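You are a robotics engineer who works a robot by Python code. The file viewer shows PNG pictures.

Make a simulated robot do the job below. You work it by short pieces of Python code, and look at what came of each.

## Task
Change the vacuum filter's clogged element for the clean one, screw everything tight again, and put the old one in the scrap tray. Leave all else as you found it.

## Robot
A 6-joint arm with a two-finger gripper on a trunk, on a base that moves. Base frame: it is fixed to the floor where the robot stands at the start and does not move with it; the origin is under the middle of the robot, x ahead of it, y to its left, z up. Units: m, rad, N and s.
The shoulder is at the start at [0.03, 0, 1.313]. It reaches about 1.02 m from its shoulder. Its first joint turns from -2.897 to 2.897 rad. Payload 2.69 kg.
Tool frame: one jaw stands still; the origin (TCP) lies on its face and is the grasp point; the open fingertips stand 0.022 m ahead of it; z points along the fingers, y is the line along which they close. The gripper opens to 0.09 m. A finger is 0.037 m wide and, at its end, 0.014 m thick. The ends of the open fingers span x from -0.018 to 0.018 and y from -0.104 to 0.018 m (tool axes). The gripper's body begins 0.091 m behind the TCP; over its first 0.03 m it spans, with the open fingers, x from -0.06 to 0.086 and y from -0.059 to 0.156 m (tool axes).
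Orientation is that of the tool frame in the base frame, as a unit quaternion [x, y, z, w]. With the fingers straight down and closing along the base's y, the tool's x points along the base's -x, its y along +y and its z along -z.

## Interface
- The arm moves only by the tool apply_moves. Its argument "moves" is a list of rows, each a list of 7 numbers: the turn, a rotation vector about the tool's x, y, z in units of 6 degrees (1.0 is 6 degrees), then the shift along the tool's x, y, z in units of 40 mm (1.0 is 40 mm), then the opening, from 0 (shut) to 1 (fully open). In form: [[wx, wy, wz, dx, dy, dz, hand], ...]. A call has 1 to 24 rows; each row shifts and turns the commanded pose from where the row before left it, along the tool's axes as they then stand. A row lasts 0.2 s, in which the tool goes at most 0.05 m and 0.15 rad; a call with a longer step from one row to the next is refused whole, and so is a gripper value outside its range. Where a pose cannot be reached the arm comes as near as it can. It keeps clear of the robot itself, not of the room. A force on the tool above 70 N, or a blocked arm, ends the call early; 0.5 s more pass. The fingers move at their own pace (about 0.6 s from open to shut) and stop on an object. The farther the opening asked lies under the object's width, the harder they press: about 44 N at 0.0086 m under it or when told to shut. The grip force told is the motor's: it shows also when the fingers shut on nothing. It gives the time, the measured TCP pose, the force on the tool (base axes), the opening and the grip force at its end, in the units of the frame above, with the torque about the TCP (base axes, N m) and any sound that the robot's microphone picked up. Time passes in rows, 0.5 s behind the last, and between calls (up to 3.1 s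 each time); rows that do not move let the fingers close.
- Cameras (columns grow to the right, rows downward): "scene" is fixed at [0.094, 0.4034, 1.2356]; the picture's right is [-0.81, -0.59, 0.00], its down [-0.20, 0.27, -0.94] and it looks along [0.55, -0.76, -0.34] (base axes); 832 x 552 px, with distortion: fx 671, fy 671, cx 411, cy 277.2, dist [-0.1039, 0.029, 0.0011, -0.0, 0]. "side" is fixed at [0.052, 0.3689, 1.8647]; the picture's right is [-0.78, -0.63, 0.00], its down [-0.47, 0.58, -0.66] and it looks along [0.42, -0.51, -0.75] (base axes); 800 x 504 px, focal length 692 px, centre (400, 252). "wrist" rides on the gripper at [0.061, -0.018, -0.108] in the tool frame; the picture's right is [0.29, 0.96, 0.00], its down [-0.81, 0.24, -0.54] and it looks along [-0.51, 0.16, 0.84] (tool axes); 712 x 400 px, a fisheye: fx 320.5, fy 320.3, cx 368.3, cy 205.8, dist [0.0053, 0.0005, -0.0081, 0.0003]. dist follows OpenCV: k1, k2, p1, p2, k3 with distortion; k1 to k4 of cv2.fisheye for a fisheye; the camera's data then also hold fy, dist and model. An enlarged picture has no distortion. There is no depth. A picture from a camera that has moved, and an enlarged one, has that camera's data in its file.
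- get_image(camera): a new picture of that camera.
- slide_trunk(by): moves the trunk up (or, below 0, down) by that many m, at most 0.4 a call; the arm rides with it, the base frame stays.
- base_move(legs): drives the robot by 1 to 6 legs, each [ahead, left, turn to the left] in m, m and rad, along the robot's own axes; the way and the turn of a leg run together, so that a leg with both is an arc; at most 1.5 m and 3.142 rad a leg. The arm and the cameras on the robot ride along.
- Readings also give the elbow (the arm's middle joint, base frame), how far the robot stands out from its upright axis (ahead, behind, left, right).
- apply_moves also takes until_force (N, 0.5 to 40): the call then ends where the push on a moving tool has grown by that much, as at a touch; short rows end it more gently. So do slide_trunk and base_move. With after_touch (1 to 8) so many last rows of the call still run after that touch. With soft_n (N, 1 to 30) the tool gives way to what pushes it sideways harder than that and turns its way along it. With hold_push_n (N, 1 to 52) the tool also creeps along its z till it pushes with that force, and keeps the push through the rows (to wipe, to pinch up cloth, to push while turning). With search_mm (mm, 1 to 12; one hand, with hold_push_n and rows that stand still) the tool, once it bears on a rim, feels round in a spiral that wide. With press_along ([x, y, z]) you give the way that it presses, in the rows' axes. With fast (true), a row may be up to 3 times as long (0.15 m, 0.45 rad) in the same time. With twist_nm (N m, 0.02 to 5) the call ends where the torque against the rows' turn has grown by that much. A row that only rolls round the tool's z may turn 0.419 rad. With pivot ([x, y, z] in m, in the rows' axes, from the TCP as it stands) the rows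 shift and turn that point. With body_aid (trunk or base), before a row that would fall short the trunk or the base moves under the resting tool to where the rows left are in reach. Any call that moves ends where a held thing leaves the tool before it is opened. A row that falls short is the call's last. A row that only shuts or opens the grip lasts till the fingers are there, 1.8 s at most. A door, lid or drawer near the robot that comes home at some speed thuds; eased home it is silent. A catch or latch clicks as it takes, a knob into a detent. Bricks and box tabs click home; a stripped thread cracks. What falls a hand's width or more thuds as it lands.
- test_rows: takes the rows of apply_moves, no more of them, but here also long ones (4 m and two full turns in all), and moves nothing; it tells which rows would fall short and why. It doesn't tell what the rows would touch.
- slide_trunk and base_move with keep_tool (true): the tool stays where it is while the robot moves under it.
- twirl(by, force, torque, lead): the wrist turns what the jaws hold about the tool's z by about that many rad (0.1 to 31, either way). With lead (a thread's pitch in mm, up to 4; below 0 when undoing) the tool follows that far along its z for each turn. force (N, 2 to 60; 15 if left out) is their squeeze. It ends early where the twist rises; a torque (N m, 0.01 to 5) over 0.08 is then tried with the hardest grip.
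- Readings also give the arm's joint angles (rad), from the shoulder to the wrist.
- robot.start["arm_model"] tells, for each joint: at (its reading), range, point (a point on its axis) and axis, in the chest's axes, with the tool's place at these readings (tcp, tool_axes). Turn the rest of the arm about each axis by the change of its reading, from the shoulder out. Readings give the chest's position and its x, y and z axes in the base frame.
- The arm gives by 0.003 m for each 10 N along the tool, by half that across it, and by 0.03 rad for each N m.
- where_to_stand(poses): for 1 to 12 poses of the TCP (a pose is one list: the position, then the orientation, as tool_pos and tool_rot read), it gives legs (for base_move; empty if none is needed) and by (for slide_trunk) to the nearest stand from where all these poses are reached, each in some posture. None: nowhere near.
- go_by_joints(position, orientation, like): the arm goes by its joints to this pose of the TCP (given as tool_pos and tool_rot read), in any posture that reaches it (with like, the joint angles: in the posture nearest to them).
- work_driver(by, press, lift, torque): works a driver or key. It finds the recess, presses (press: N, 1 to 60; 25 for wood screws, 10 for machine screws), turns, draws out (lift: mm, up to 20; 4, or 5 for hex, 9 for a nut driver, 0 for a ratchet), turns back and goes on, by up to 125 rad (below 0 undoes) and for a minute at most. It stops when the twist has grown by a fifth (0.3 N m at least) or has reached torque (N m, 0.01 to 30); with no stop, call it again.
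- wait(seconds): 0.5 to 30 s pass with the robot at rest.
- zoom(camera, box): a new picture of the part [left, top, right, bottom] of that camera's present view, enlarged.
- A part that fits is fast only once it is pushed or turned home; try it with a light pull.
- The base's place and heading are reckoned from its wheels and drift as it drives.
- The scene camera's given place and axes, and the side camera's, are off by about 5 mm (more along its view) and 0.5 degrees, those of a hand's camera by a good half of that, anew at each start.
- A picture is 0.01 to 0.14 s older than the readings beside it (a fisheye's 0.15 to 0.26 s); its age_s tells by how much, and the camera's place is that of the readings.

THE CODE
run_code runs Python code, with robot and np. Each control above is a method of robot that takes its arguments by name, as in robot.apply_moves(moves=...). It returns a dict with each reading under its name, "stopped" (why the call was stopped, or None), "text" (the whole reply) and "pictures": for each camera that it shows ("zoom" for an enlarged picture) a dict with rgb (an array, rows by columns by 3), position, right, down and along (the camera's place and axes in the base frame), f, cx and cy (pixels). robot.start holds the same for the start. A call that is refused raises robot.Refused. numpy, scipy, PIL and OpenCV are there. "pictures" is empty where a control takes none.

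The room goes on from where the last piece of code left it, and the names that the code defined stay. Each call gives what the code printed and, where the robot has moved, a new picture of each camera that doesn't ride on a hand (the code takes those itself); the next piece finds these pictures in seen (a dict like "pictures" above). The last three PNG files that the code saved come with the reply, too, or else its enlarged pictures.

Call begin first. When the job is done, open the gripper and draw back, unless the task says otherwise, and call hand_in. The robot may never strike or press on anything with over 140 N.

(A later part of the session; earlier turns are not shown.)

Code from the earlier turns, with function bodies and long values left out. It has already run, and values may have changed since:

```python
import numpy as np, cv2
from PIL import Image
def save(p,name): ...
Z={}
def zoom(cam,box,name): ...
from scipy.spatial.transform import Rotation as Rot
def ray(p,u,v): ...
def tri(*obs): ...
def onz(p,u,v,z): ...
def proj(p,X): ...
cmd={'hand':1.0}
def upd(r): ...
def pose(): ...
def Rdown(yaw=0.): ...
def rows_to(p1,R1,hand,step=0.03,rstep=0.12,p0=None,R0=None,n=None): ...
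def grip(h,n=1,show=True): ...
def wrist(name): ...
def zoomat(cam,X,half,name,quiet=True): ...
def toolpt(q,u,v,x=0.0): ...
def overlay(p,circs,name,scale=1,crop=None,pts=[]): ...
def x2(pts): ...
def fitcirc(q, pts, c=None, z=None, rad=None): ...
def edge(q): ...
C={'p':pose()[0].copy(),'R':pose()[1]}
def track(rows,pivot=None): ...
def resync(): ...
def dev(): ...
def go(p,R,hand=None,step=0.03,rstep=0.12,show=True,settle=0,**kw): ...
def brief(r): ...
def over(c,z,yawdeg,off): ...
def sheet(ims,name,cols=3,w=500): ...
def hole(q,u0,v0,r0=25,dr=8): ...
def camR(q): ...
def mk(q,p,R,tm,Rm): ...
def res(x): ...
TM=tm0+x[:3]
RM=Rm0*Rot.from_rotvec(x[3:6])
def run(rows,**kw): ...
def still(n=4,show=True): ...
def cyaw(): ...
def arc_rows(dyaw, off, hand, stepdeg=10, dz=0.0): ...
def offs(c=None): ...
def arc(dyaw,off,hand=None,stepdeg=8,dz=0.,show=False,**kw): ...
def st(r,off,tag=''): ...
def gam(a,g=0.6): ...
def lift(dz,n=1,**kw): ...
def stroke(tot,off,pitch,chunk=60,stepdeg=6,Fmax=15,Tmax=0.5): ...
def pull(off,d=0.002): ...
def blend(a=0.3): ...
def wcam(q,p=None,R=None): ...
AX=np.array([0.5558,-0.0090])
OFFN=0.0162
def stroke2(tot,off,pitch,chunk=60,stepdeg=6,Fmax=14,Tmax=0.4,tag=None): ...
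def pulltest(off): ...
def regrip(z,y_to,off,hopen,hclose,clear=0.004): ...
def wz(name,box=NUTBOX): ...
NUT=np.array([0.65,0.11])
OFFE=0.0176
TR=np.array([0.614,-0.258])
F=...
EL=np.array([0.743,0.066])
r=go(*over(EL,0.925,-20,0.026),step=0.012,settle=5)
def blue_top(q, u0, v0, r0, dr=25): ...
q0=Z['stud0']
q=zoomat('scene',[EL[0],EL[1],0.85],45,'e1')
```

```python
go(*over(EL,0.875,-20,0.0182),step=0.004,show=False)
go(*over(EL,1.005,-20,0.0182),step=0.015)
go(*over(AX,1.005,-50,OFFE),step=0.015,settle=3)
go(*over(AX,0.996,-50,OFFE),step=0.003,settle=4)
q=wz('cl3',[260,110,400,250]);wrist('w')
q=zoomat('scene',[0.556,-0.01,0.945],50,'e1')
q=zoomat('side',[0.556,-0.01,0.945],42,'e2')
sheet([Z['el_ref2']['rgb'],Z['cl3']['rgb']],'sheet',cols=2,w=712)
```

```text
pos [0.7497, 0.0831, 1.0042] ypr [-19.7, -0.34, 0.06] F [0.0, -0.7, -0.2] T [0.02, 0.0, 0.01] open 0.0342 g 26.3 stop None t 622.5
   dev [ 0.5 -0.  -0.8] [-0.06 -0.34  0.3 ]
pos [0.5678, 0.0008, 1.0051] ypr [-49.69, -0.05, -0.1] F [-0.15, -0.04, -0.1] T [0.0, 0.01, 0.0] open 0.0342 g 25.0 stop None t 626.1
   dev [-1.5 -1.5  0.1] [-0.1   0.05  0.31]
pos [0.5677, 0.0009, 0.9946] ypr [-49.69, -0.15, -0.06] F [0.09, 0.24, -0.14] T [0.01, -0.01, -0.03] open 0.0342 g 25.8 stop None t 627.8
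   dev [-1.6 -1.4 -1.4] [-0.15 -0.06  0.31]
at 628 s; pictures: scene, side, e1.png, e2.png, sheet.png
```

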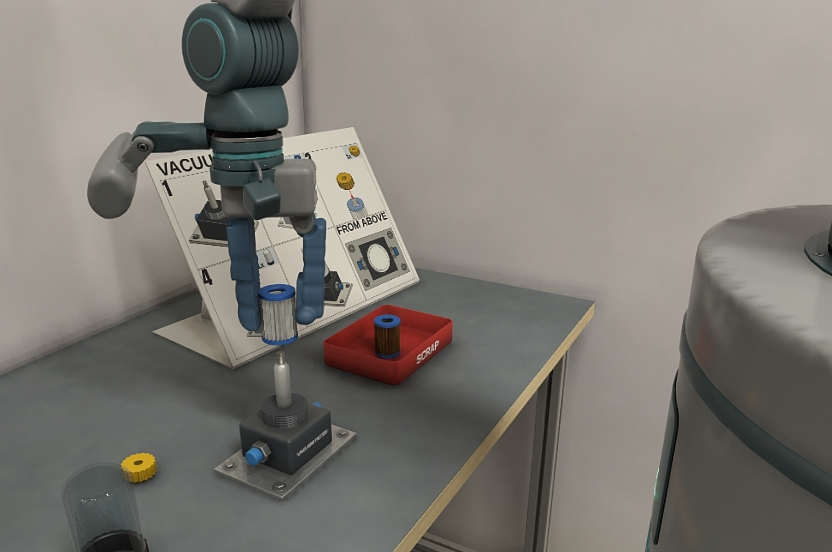

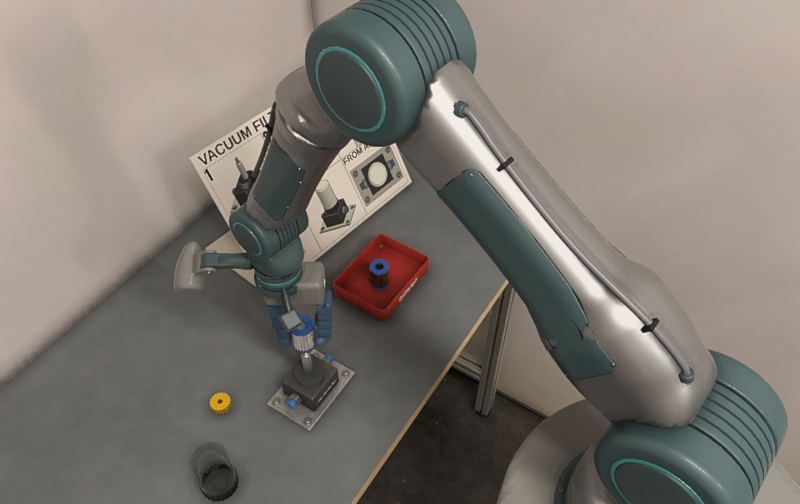

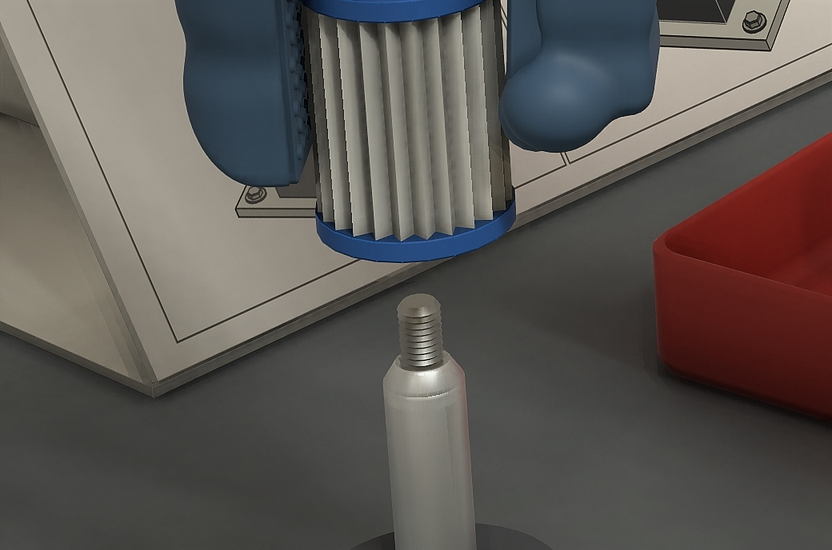

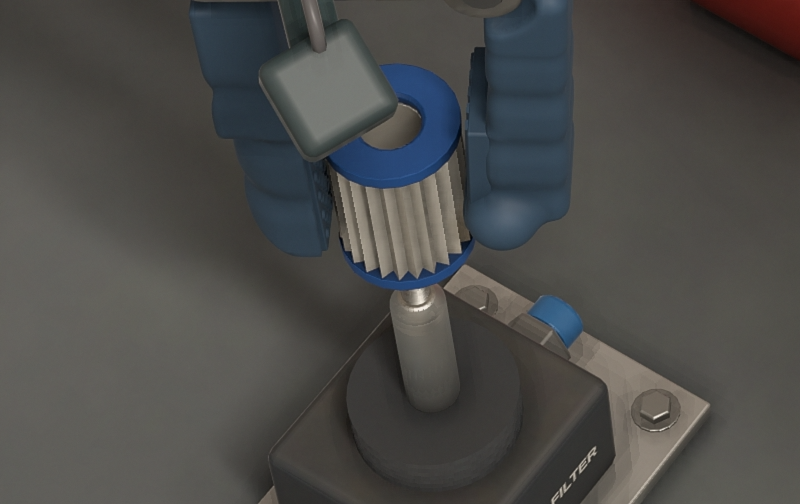

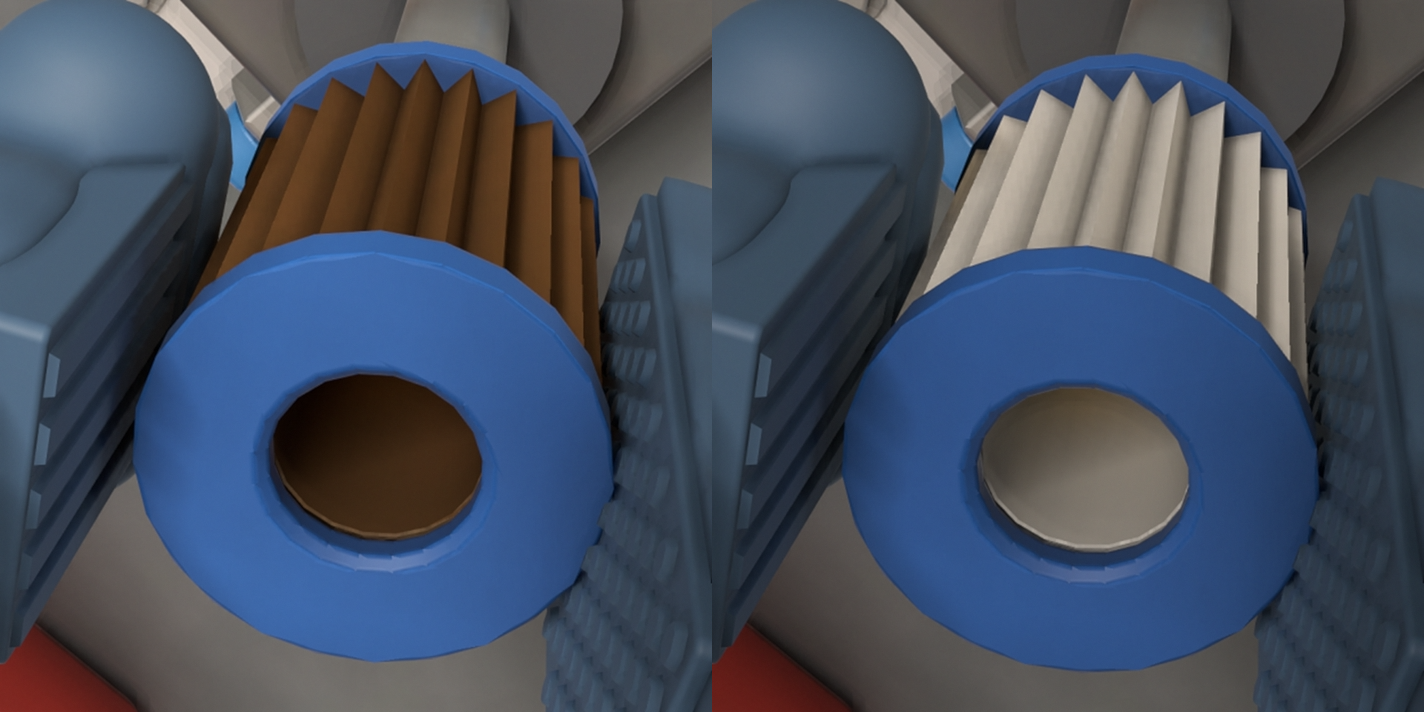

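```python
def shift(dx=0,dy=0,dz=0,n=1,**kw):
    return run([[0,0,0,dx/n/0.04,dy/n/0.04,dz/n/0.04,cmd['hand']]]*n,**kw)
C['p']=C['p']+np.array([-0.0012,-0.0006,-0.0005])
shift(0.001,0.0009);print(offs())
r=go(C['p']*[1,1,0]+[0,0,0.972],C['R'],step=0.002,until_force=3,show=False);st(still(3,show=False),OFFE)
for z in [0.966,0.962,0.955,0.945,0.935,0.925]:
    r=go(C['p']*[1,1,0]+[0,0,z],C['R'],step=0.0015,until_force=4,show=False);s_=r['stopped']
    F,_=st(still(4,show=False),OFFE,str(s_)[:20])
    if s_ or F[2]>4: break
    Ft=C['R'].inv().apply(F)
    if np.linalg.norm(Ft[:2])>1.5: shift(Ft[0]*0.00015,Ft[1]*0.00015)
q=zoomat('scene',[0.556,-0.01,0.92],50,'e1')
q=wz('cl3',[260,110,400,250])
```

```text
[ 1.31 17.2 ]
 yaw c/m -50.0 -49.7 z c/m 0.9720 0.9709 F [0.0, -0.1, -0.1] Ft [-0.1, -0.1] Tax [-0.01, 0.0, 0.02] op 0.0342 g 25.8
None yaw c/m -50.0 -49.7 z c/m 0.9660 0.9643 F [-0.2, -0.1, -0.1] Ft [0.1, -0.3] Tax [-0.02, 0.04, 0.04] op 0.0342 g 25.7
None yaw c/m -50.0 -49.7 z c/m 0.9620 0.9595 F [0.0, 0.1, -0.3] Ft [0.1, 0.1] Tax [-0.0, 0.01, -0.01] op 0.0342 g 25.4
None yaw c/m -50.0 -49.7 z c/m 0.9550 0.9532 F [-1.4, -3.0, 0.4] Ft [-1.3, -3.0] Tax [-0.1, 0.03, 0.02] op 0.0342 g 26.3
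None yaw c/m -50.0 -49.7 z c/m 0.9450 0.9441 F [0.2, -1.4, -0.0] Ft [-1.2, -0.7] Tax [-0.04, -0.02, -0.0] op 0.0342 g 25.8
None yaw c/m -50.0 -49.7 z c/m 0.9350 0.9339 F [-0.3, -0.6, -0.5] Ft [-0.3, -0.6] Tax [-0.03, 0.01, 0.02] op 0.0342 g 26.3
None yaw c/m -50.0 -49.7 z c/m 0.9250 0.9242 F [0.0, -0.1, -0.3] Ft [-0.1, -0.0] Tax [-0.01, -0.02, 0.01] op 0.0342 g 26.2
at 647 s; pictures: scene, side, e1.png, cl3.png
```

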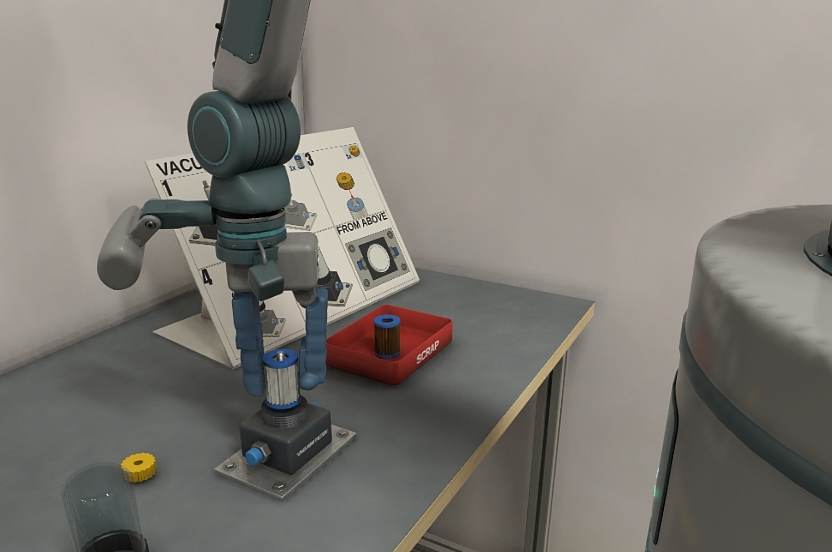

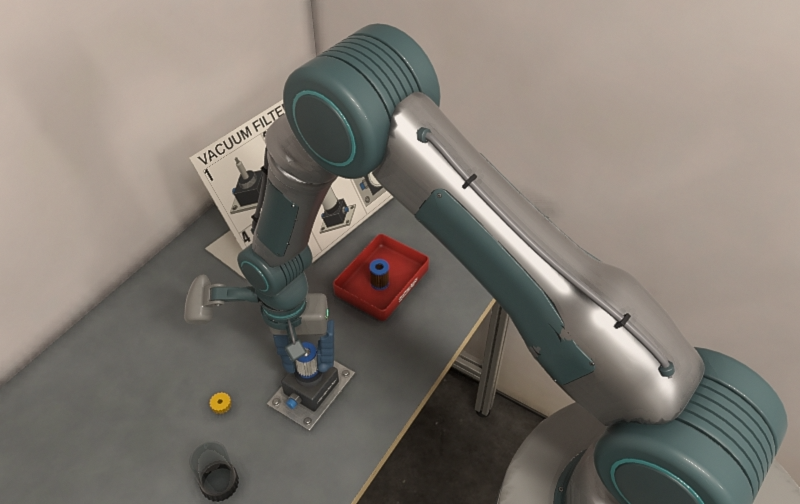

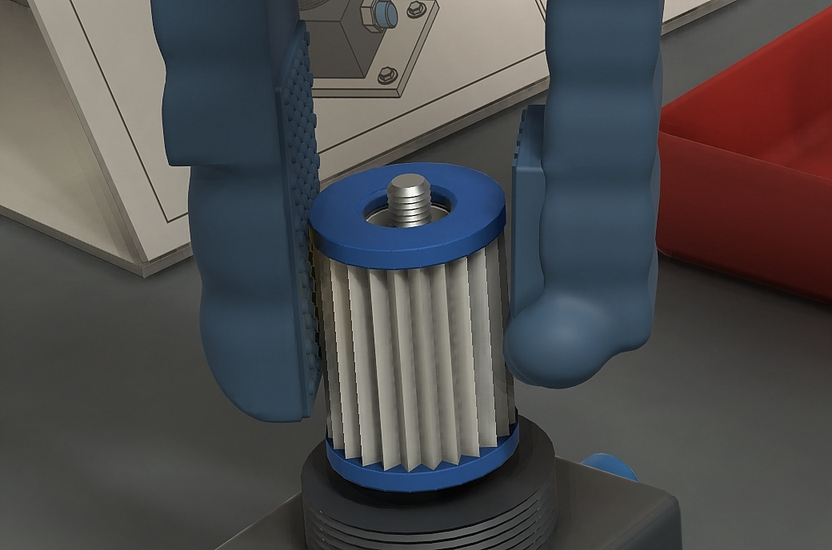

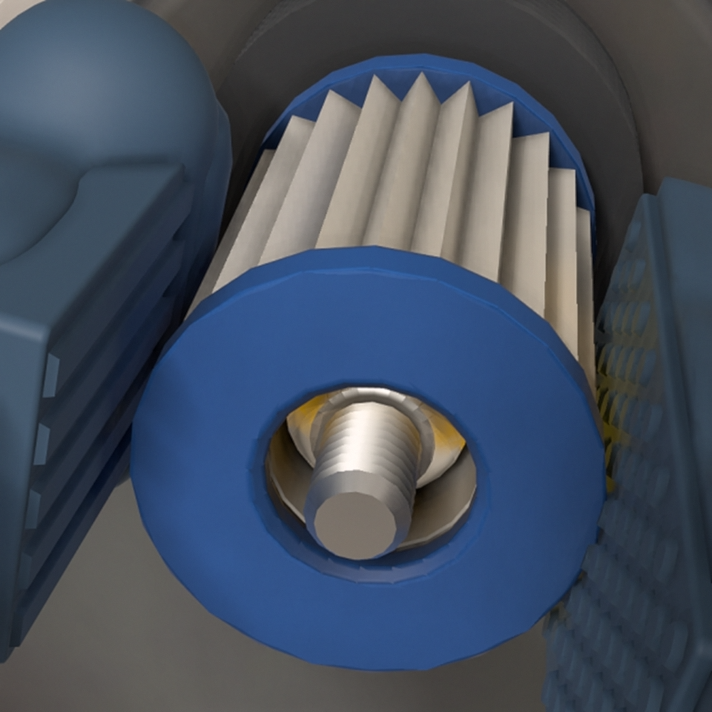

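```python
r=go(C['p']*[1,1,0]+[0,0,0.912],C['R'],step=0.0008,until_force=3,show=False)
F,_=st(still(4,show=False),OFFE,str(r['stopped'])[:20])
for i in range(4):
    if F[2]>3: break
    lift(-0.0005);F,_=st(still(4,show=False),OFFE)
lift(0.0005)
for h in [0.37,0.42,0.55]: run([[0,0,0,0,0,0,h]])
st(still(3,show=False),OFFE)
shift(0,0.004,0,n=2)
go(C['p']*[1,1,0]+[0,0,1.0],C['R'],step=0.008,settle=3)
q=zoomat('scene',[0.556,-0.01,0.91],50,'e1')
sheet([Z['f5']['rgb'],q['rgb']],'sheet',cols=2,w=832)
q=wz('stud1',[250,60,390,200])
```

```text
stopped in row 10: t yaw c/m -50.0 -49.7 z c/m 0.9184 0.9184 F [0.6, -0.1, 1.0] Ft [-0.5, 0.4] Tax [-0.02, -0.02, 0.01] op 0.0342 g 25.7
 yaw c/m -50.0 -49.7 z c/m 0.9179 0.9184 F [0.4, 0.1, 1.0] Ft [-0.2, 0.4] Tax [0.01, -0.0, -0.0] op 0.0342 g 25.8
 yaw c/m -50.0 -49.7 z c/m 0.9174 0.9184 F [0.3, -0.5, 3.0] Ft [-0.5, -0.1] Tax [-0.03, -0.01, 0.04] op 0.0342 g 25.7
 yaw c/m -50.0 -49.7 z c/m 0.9179 0.9182 F [0.1, -0.1, 0.0] Ft [-0.1, 0.0] Tax [0.02, -0.03, 0.03] op 0.0488 g 0.1
pos [0.5713, 0.005, 1.0002] ypr [-49.69, -0.21, 0.1] F [0.14, -0.41, 0.02] T [0.01, -0.02, -0.02] open 0.0488 g 0.1 stop None t 659.8
   dev [ 0.3 -0.2  0.2] [-0.1  -0.21  0.31]
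at 660 s; pictures: scene, side, e1.png, sheet.png, stud1.png
```

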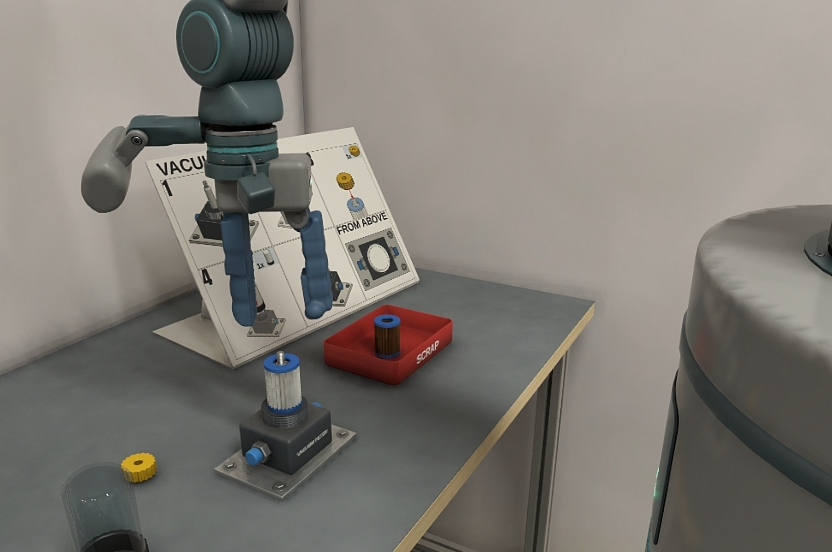

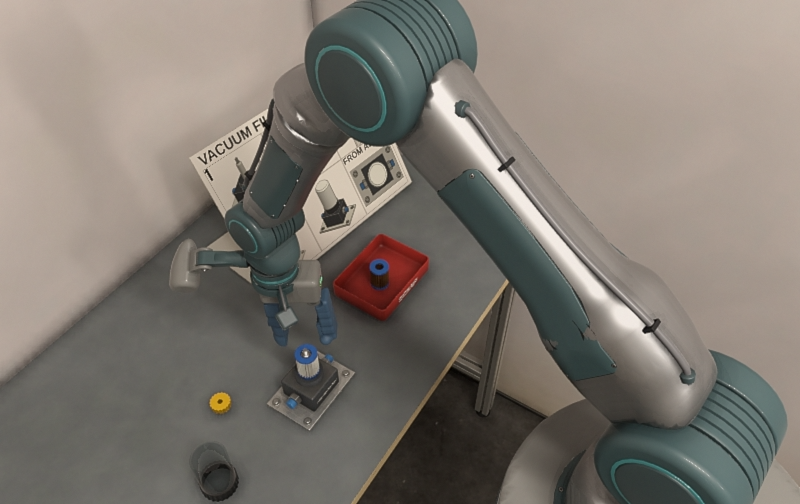

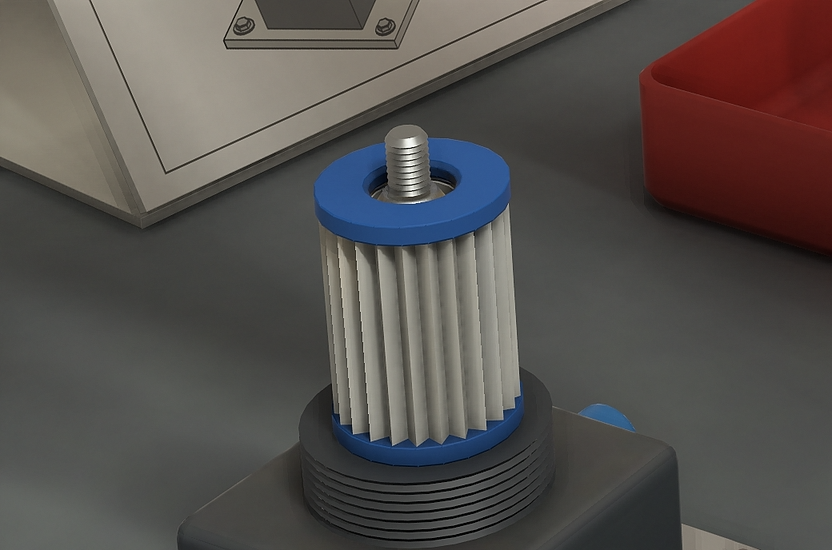

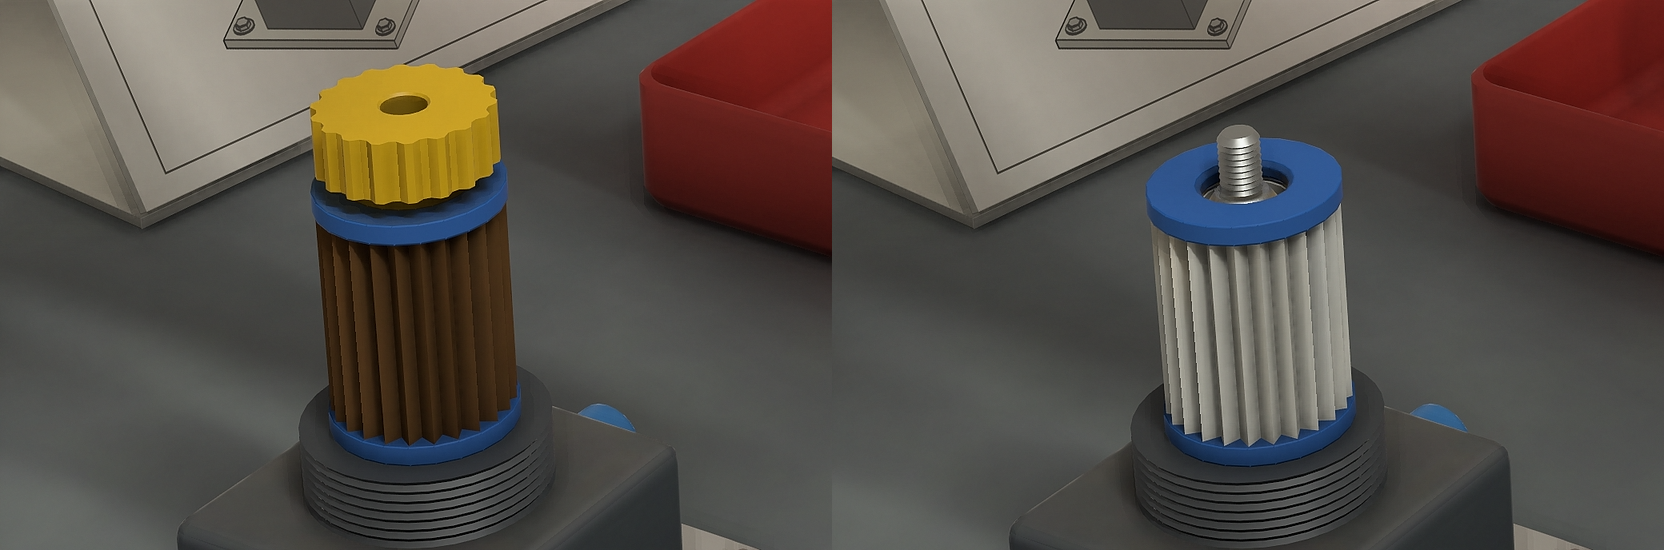

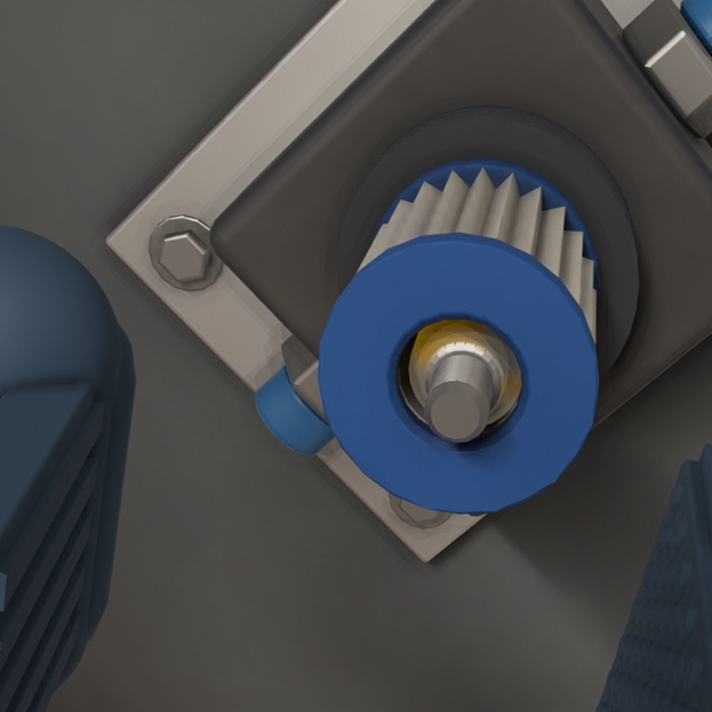

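```python
go(*over(NUT,1.0,-30,0.021),hand=0.52,step=0.02,show=False)
go(*over(NUT,0.88,-30,0.021),step=0.012,settle=4)
q=wz('nut_tab2',[270,70,400,200])
h0=hole(Z['nut_tab'],376,424,r0=45,dr=8);h1=hole(q,376,424,r0=45,dr=20);print(h0,h1)
print(onz(wcam(q),h1[0],h1[1],0.8372),onz(wcam(Z['nut_tab'],Z['nut_tab']['Cp'],Z['nut_tab']['CR']),h0[0],h0[1],0.8372))
sheet([Z['nut_tab']['rgb'],q['rgb']],'sheet',cols=2,w=712)
```

```text
pos [0.662, 0.1289, 0.8801] ypr [-29.91, -0.22, 0.06] F [0.01, 0.02, -0.14] T [-0.02, 0.03, 0.0] open 0.0464 g 0.1 stop None t 665.4
   dev [1.5 0.7 0.1] [-0.06 -0.22  0.09]
(375.8725280761719, 422.5995178222656, 79.40239715576172, 86.01036834716797) (364.22174072265625, 419.0879821777344, 78.79533386230469, 85.79661560058594)
[0.64844591 0.10941951 0.8372    ] [0.64906554 0.11044524 0.8372    ]
at 665 s; pictures: scene, side, nut_tab2.png, sheet.png
```

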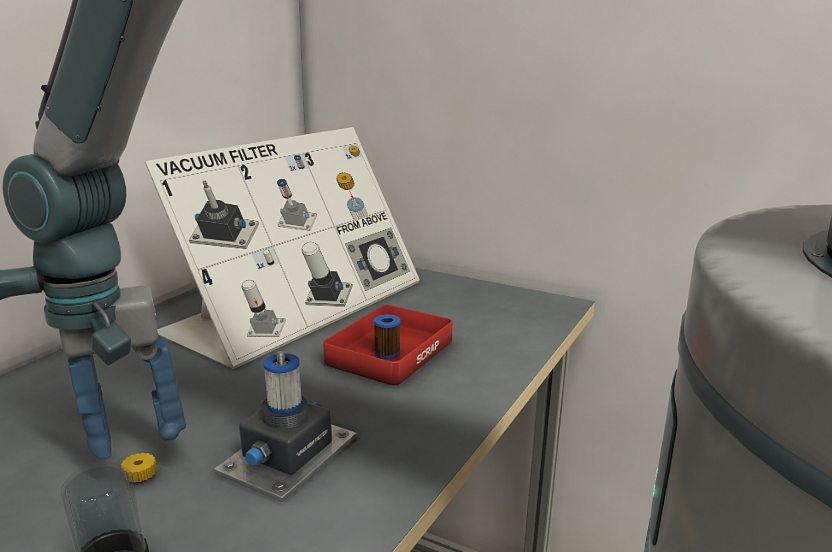

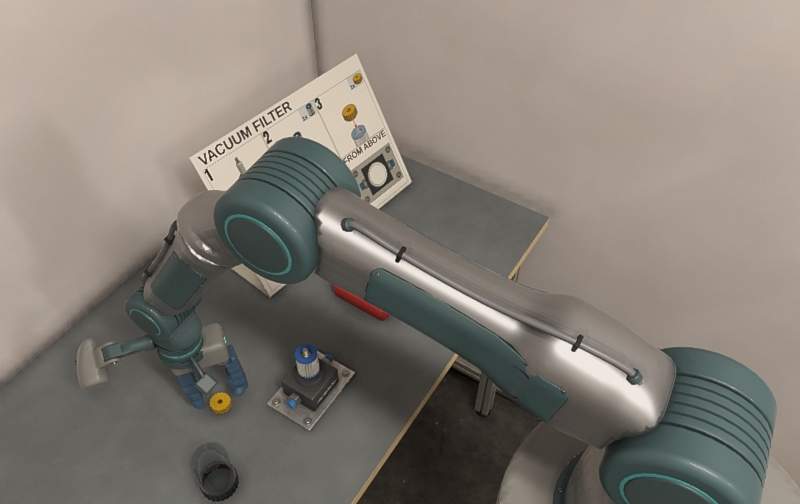

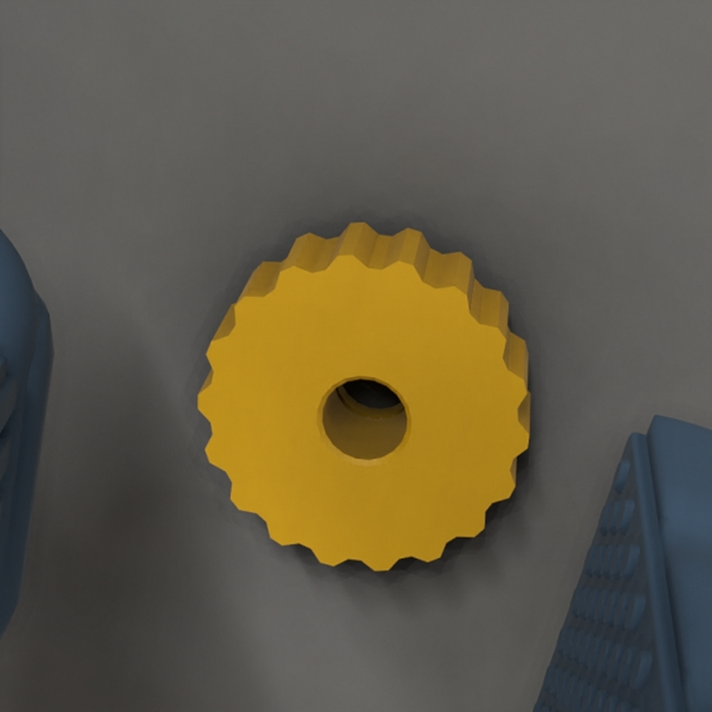

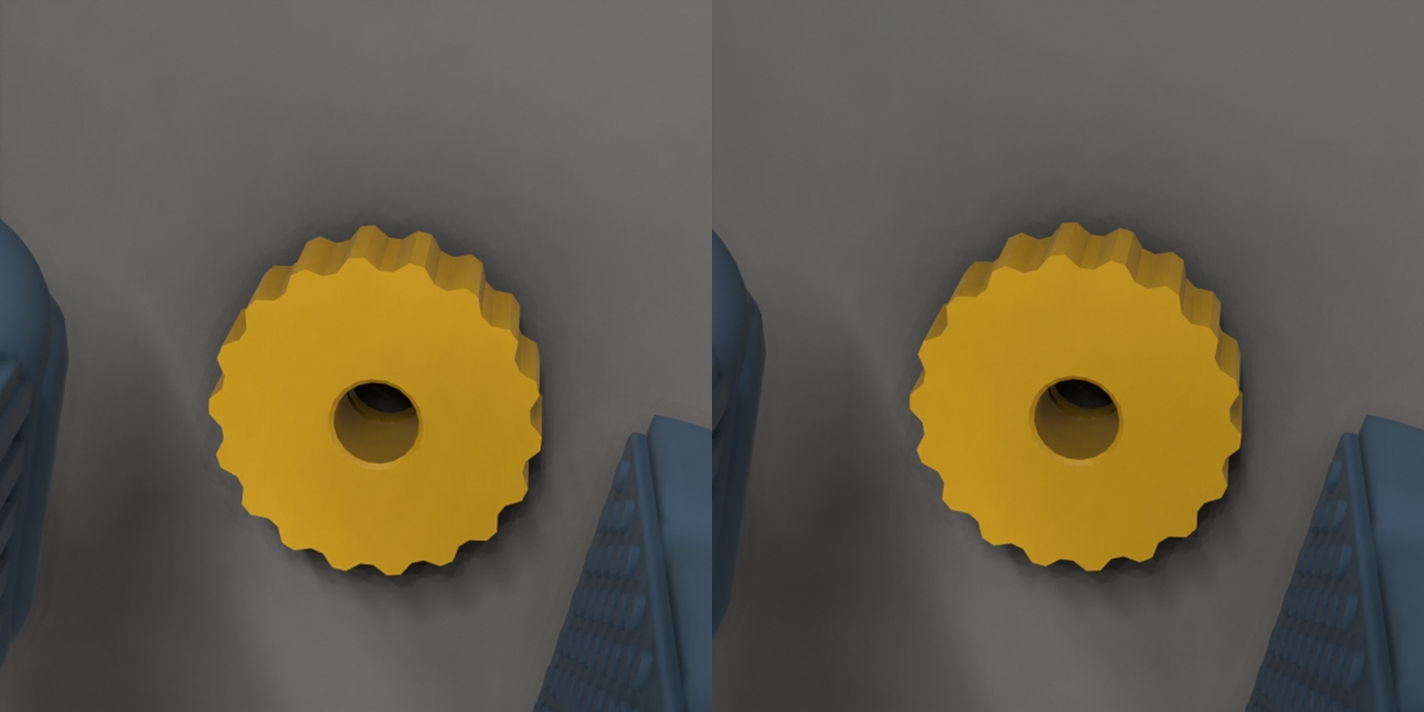

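```python
NUT2=NUT+np.array([-0.0006,-0.0010])
go(*over(NUT2,0.850,-30,0.0205),step=0.005,show=False,settle=1)
r=go(*over(NUT2,0.838,-30,0.0205),step=0.0007,until_force=2,show=False)
F,_=st(still(4,show=False),OFFN,str(r['stopped'])[:20])
for i in range(4):
    if F[2]>1: break
    lift(-0.0004);F,_=st(still(4,show=False),OFFN)
zt=C['p'][2]+F[2]*0.0003;print('tip on table at',zt)
lift(zt+0.0010-C['p'][2]);st(still(3,show=False),OFFN)
go(*over(NUT2,C['p'][2],-30,0.0170),step=0.001,show=False,settle=3)
q=wz('nut_g0')
href=hole(Z['nut_ref2'],358,381,r0=69,dr=8);h1=hole(q,350,381,r0=69,dr=25);print(href,h1)
def toolxy(q,u,v,z):
    c=mk(q,np.zeros(3),Rot.identity(),TM,RM);return (onz(c,u,v,z)*1000).round(2)
print(toolxy(Z['nut_ref2'],href[0],href[1],0.0067),toolxy(q,h1[0],h1[1],0.0067))
sheet([Z['nut_ref2']['rgb'],q['rgb']],'sheet',cols=2,w=712)
```

```text
stopped in row 16: t yaw c/m -30.0 -29.9 z c/m 0.8420 0.8420 F [-1.1, -0.4, 1.9] Ft [0.7, -0.9] Tax [0.06, 0.03, 0.03] op 0.0464 g 0.1
tip on table at 0.8425579999999997
 yaw c/m -30.0 -29.9 z c/m 0.8436 0.8442 F [0.3, -0.0, 0.1] Ft [-0.3, 0.1] Tax [0.04, -0.02, 0.01] op 0.0464 g 0.0
(357.59637451171875, 382.7596740722656, 127.21666717529297, 130.42111206054688) (335.51202392578125, 369.1476745605469, 115.5029067993164, 131.531982421875)
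[  1.16 -16.38   6.7 ] [  1.7  -17.98   6.7 ]
at 674 s; pictures: scene, side, nut_g0.png, sheet.png
```

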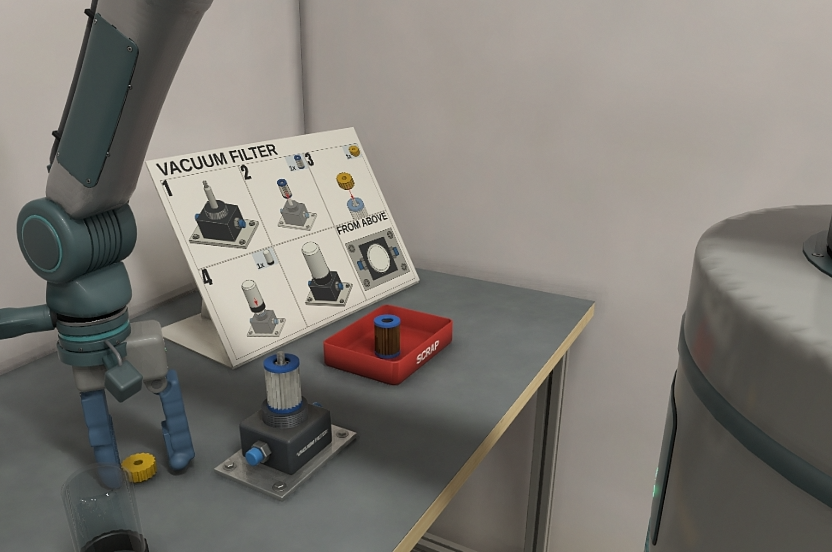

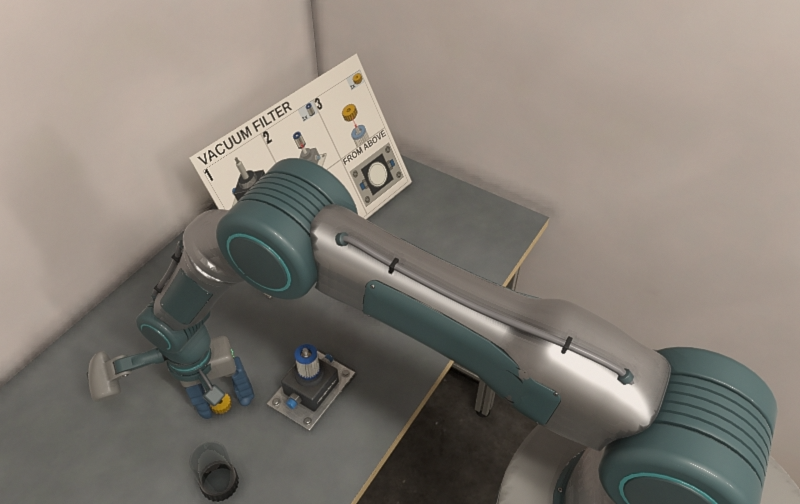

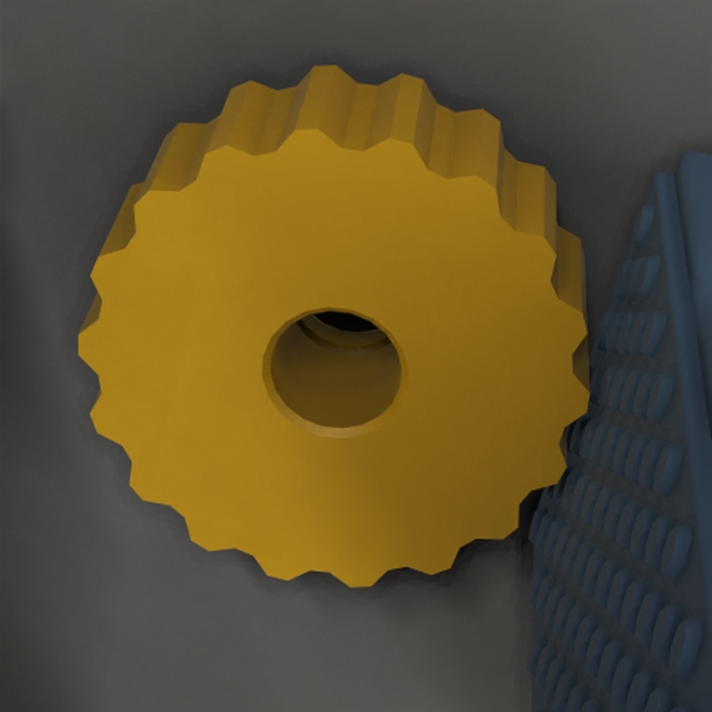

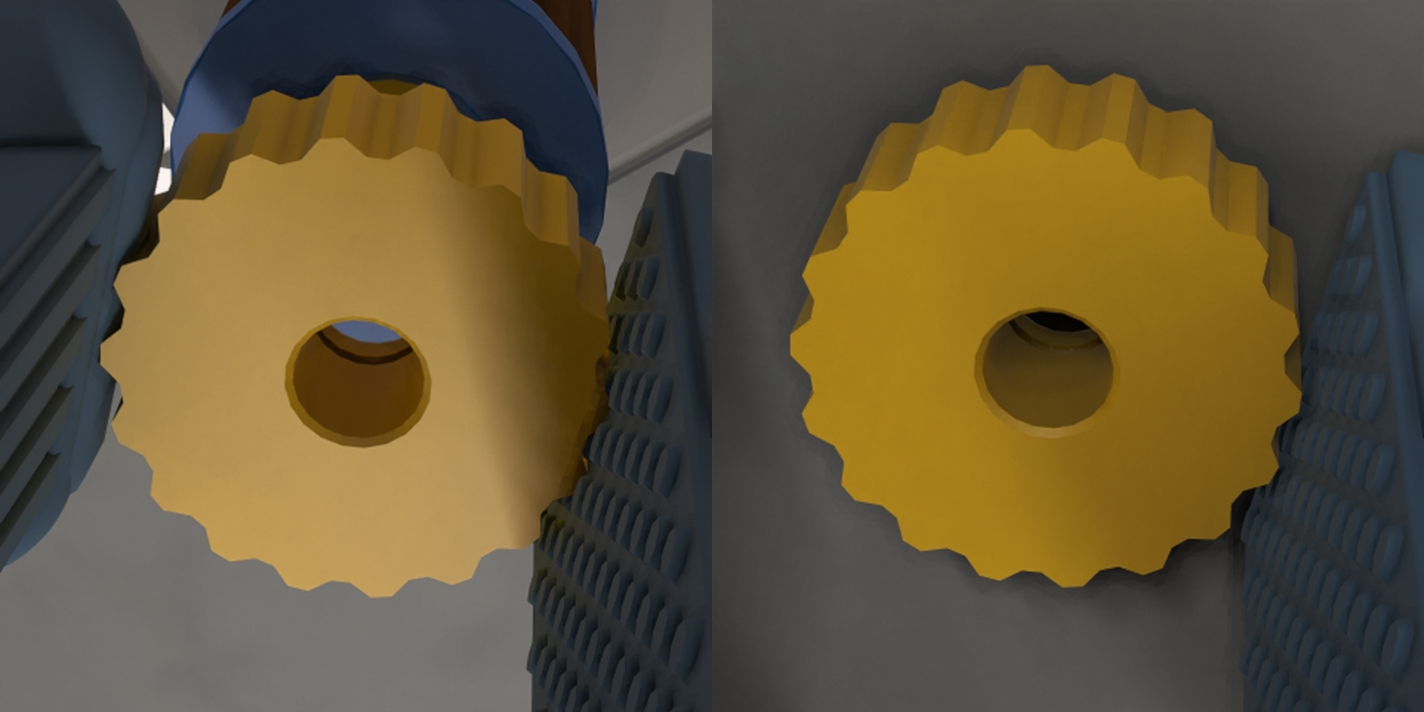

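```python
shift(0.0003,-0.0010);still(2,show=False)
for h in [0.42,0.37,0.34,0.30,0.24]:
    run([[0,0,0,0,0,0,h]]);st(still(3,show=False),OFFN,str(h))
q1=wz('nut_g1')
go(C['p']+[0,0,0.015],C['R'],step=0.003,settle=2)
q=wz('nut_g2')
sheet([Z['nut_ref3']['rgb'],q1['rgb'],q['rgb']],'sheet',cols=3,w=600)
def nutmask(q):
    g=q['rgb'].astype(float);return ((g[...,0]-g[...,2])>0.45*g[...,0])&(g[...,0]>40)
a=nutmask(Z['nut_ref3']);b=nutmask(q)
Image.fromarray((np.stack([a,b,b],-1)*255).astype(np.uint8)).save('m.png')
```

```text
0.42 yaw c/m -30.0 -29.9 z c/m 0.8436 0.8443 F [-0.0, -0.0, 0.2] Ft [0.0, -0.0] Tax [0.05, 0.01, 0.02] op 0.0377 g 0.0
0.37 yaw c/m -30.0 -29.9 z c/m 0.8436 0.8418 F [0.4, -0.5, -0.2] Ft [-0.6, -0.3] Tax [0.02, -0.01, 0.0] op 0.0335 g 0.0
0.34 yaw c/m -30.0 -29.9 z c/m 0.8436 0.8430 F [0.0, -0.2, -0.2] Ft [-0.1, -0.1] Tax [-0.01, 0.0, -0.01] op 0.0325 g 7.6
0.3 yaw c/m -30.0 -29.8 z c/m 0.8436 0.8439 F [-0.0, -0.0, 1.0] Ft [0.0, -0.0] Tax [-0.01, 0.0, -0.02] op 0.032 g 23.8
0.24 yaw c/m -30.0 -29.8 z c/m 0.8436 0.8439 F [-0.1, -0.1, 1.5] Ft [0.1, -0.1] Tax [0.03, 0.03, 0.01] op 0.0317 g 42.9
pos [0.6591, 0.1245, 0.8596] ypr [-29.8, -0.25, -0.05] F [-0.25, -0.08, 0.02] T [0.03, 0.0, -0.01] open 0.0317 g 42.3 stop None t 684.1
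   dev [2.  1.5 1. ] [-0.17 -0.19  0.2 ]
at 684 s; pictures: scene, side, nut_g2.png, sheet.png, m.png
```

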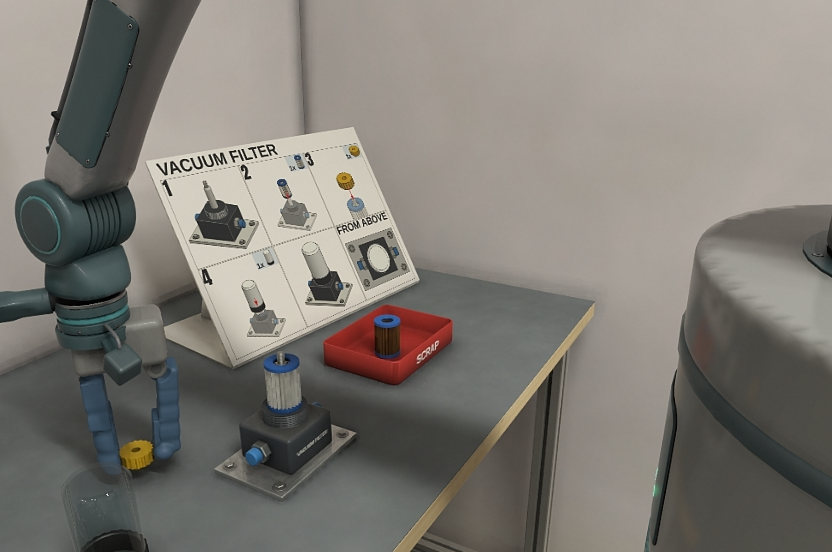

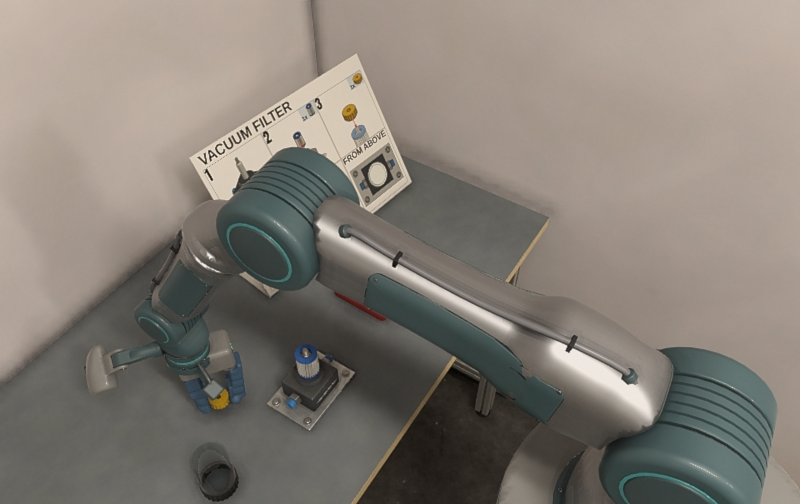

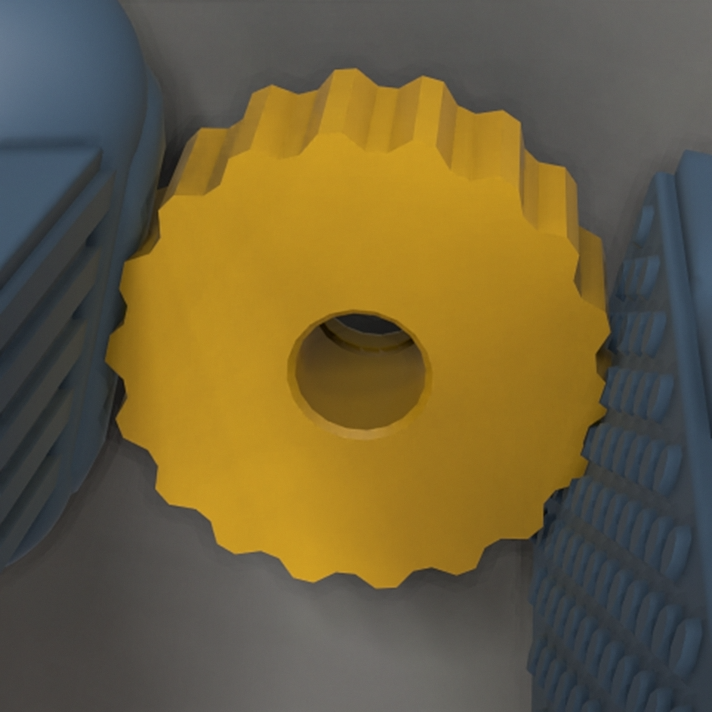

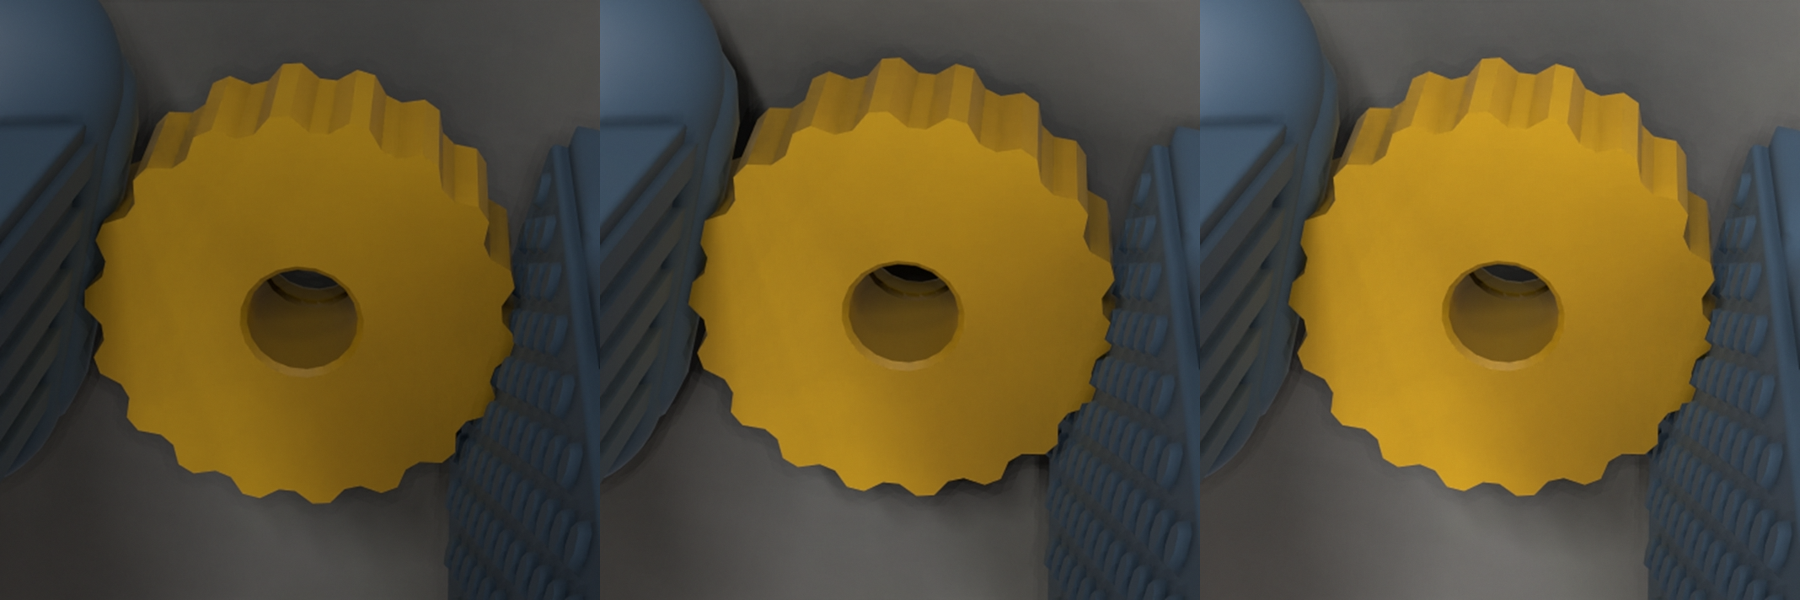

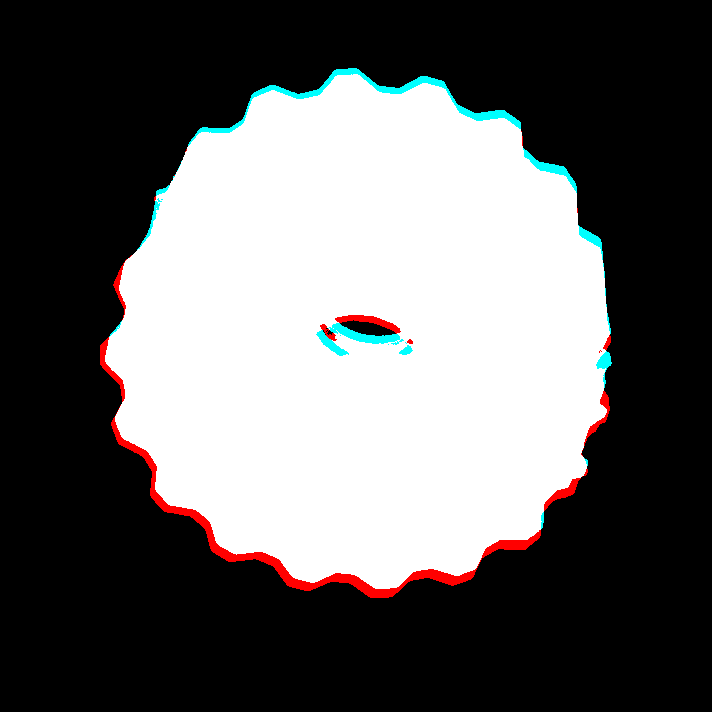

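```python
go(*over(NUT2,1.0,-30,OFFN),step=0.015,show=False)
go(*over(AX,1.0,-30,OFFN),step=0.015,show=False)
arc(170,OFFN)
go(*over(AX,0.9751,140,OFFN),step=0.004,settle=4)
q=wz('nut_a0')
qs=zoomat('scene',[0.556,-0.01,0.945],40,'n2')
qd_=zoomat('side',[0.556,-0.01,0.945],42,'n3')
sheet([Z['nut_ref2']['rgb'],q['rgb']],'sheet',cols=2,w=712)
```

```text
pos [0.5471, -0.021, 0.9731] ypr [140.12, 0.29, 0.14] F [0.04, -0.08, -0.45] T [0.0, -0.03, 0.01] open 0.0317 g 42.1 stop None t 697.5
   dev [ 1.7  0.4 -2. ] [-0.29 -0.14  0.12]
at 697 s; pictures: scene, side, n2.png, n3.png, sheet.png
```

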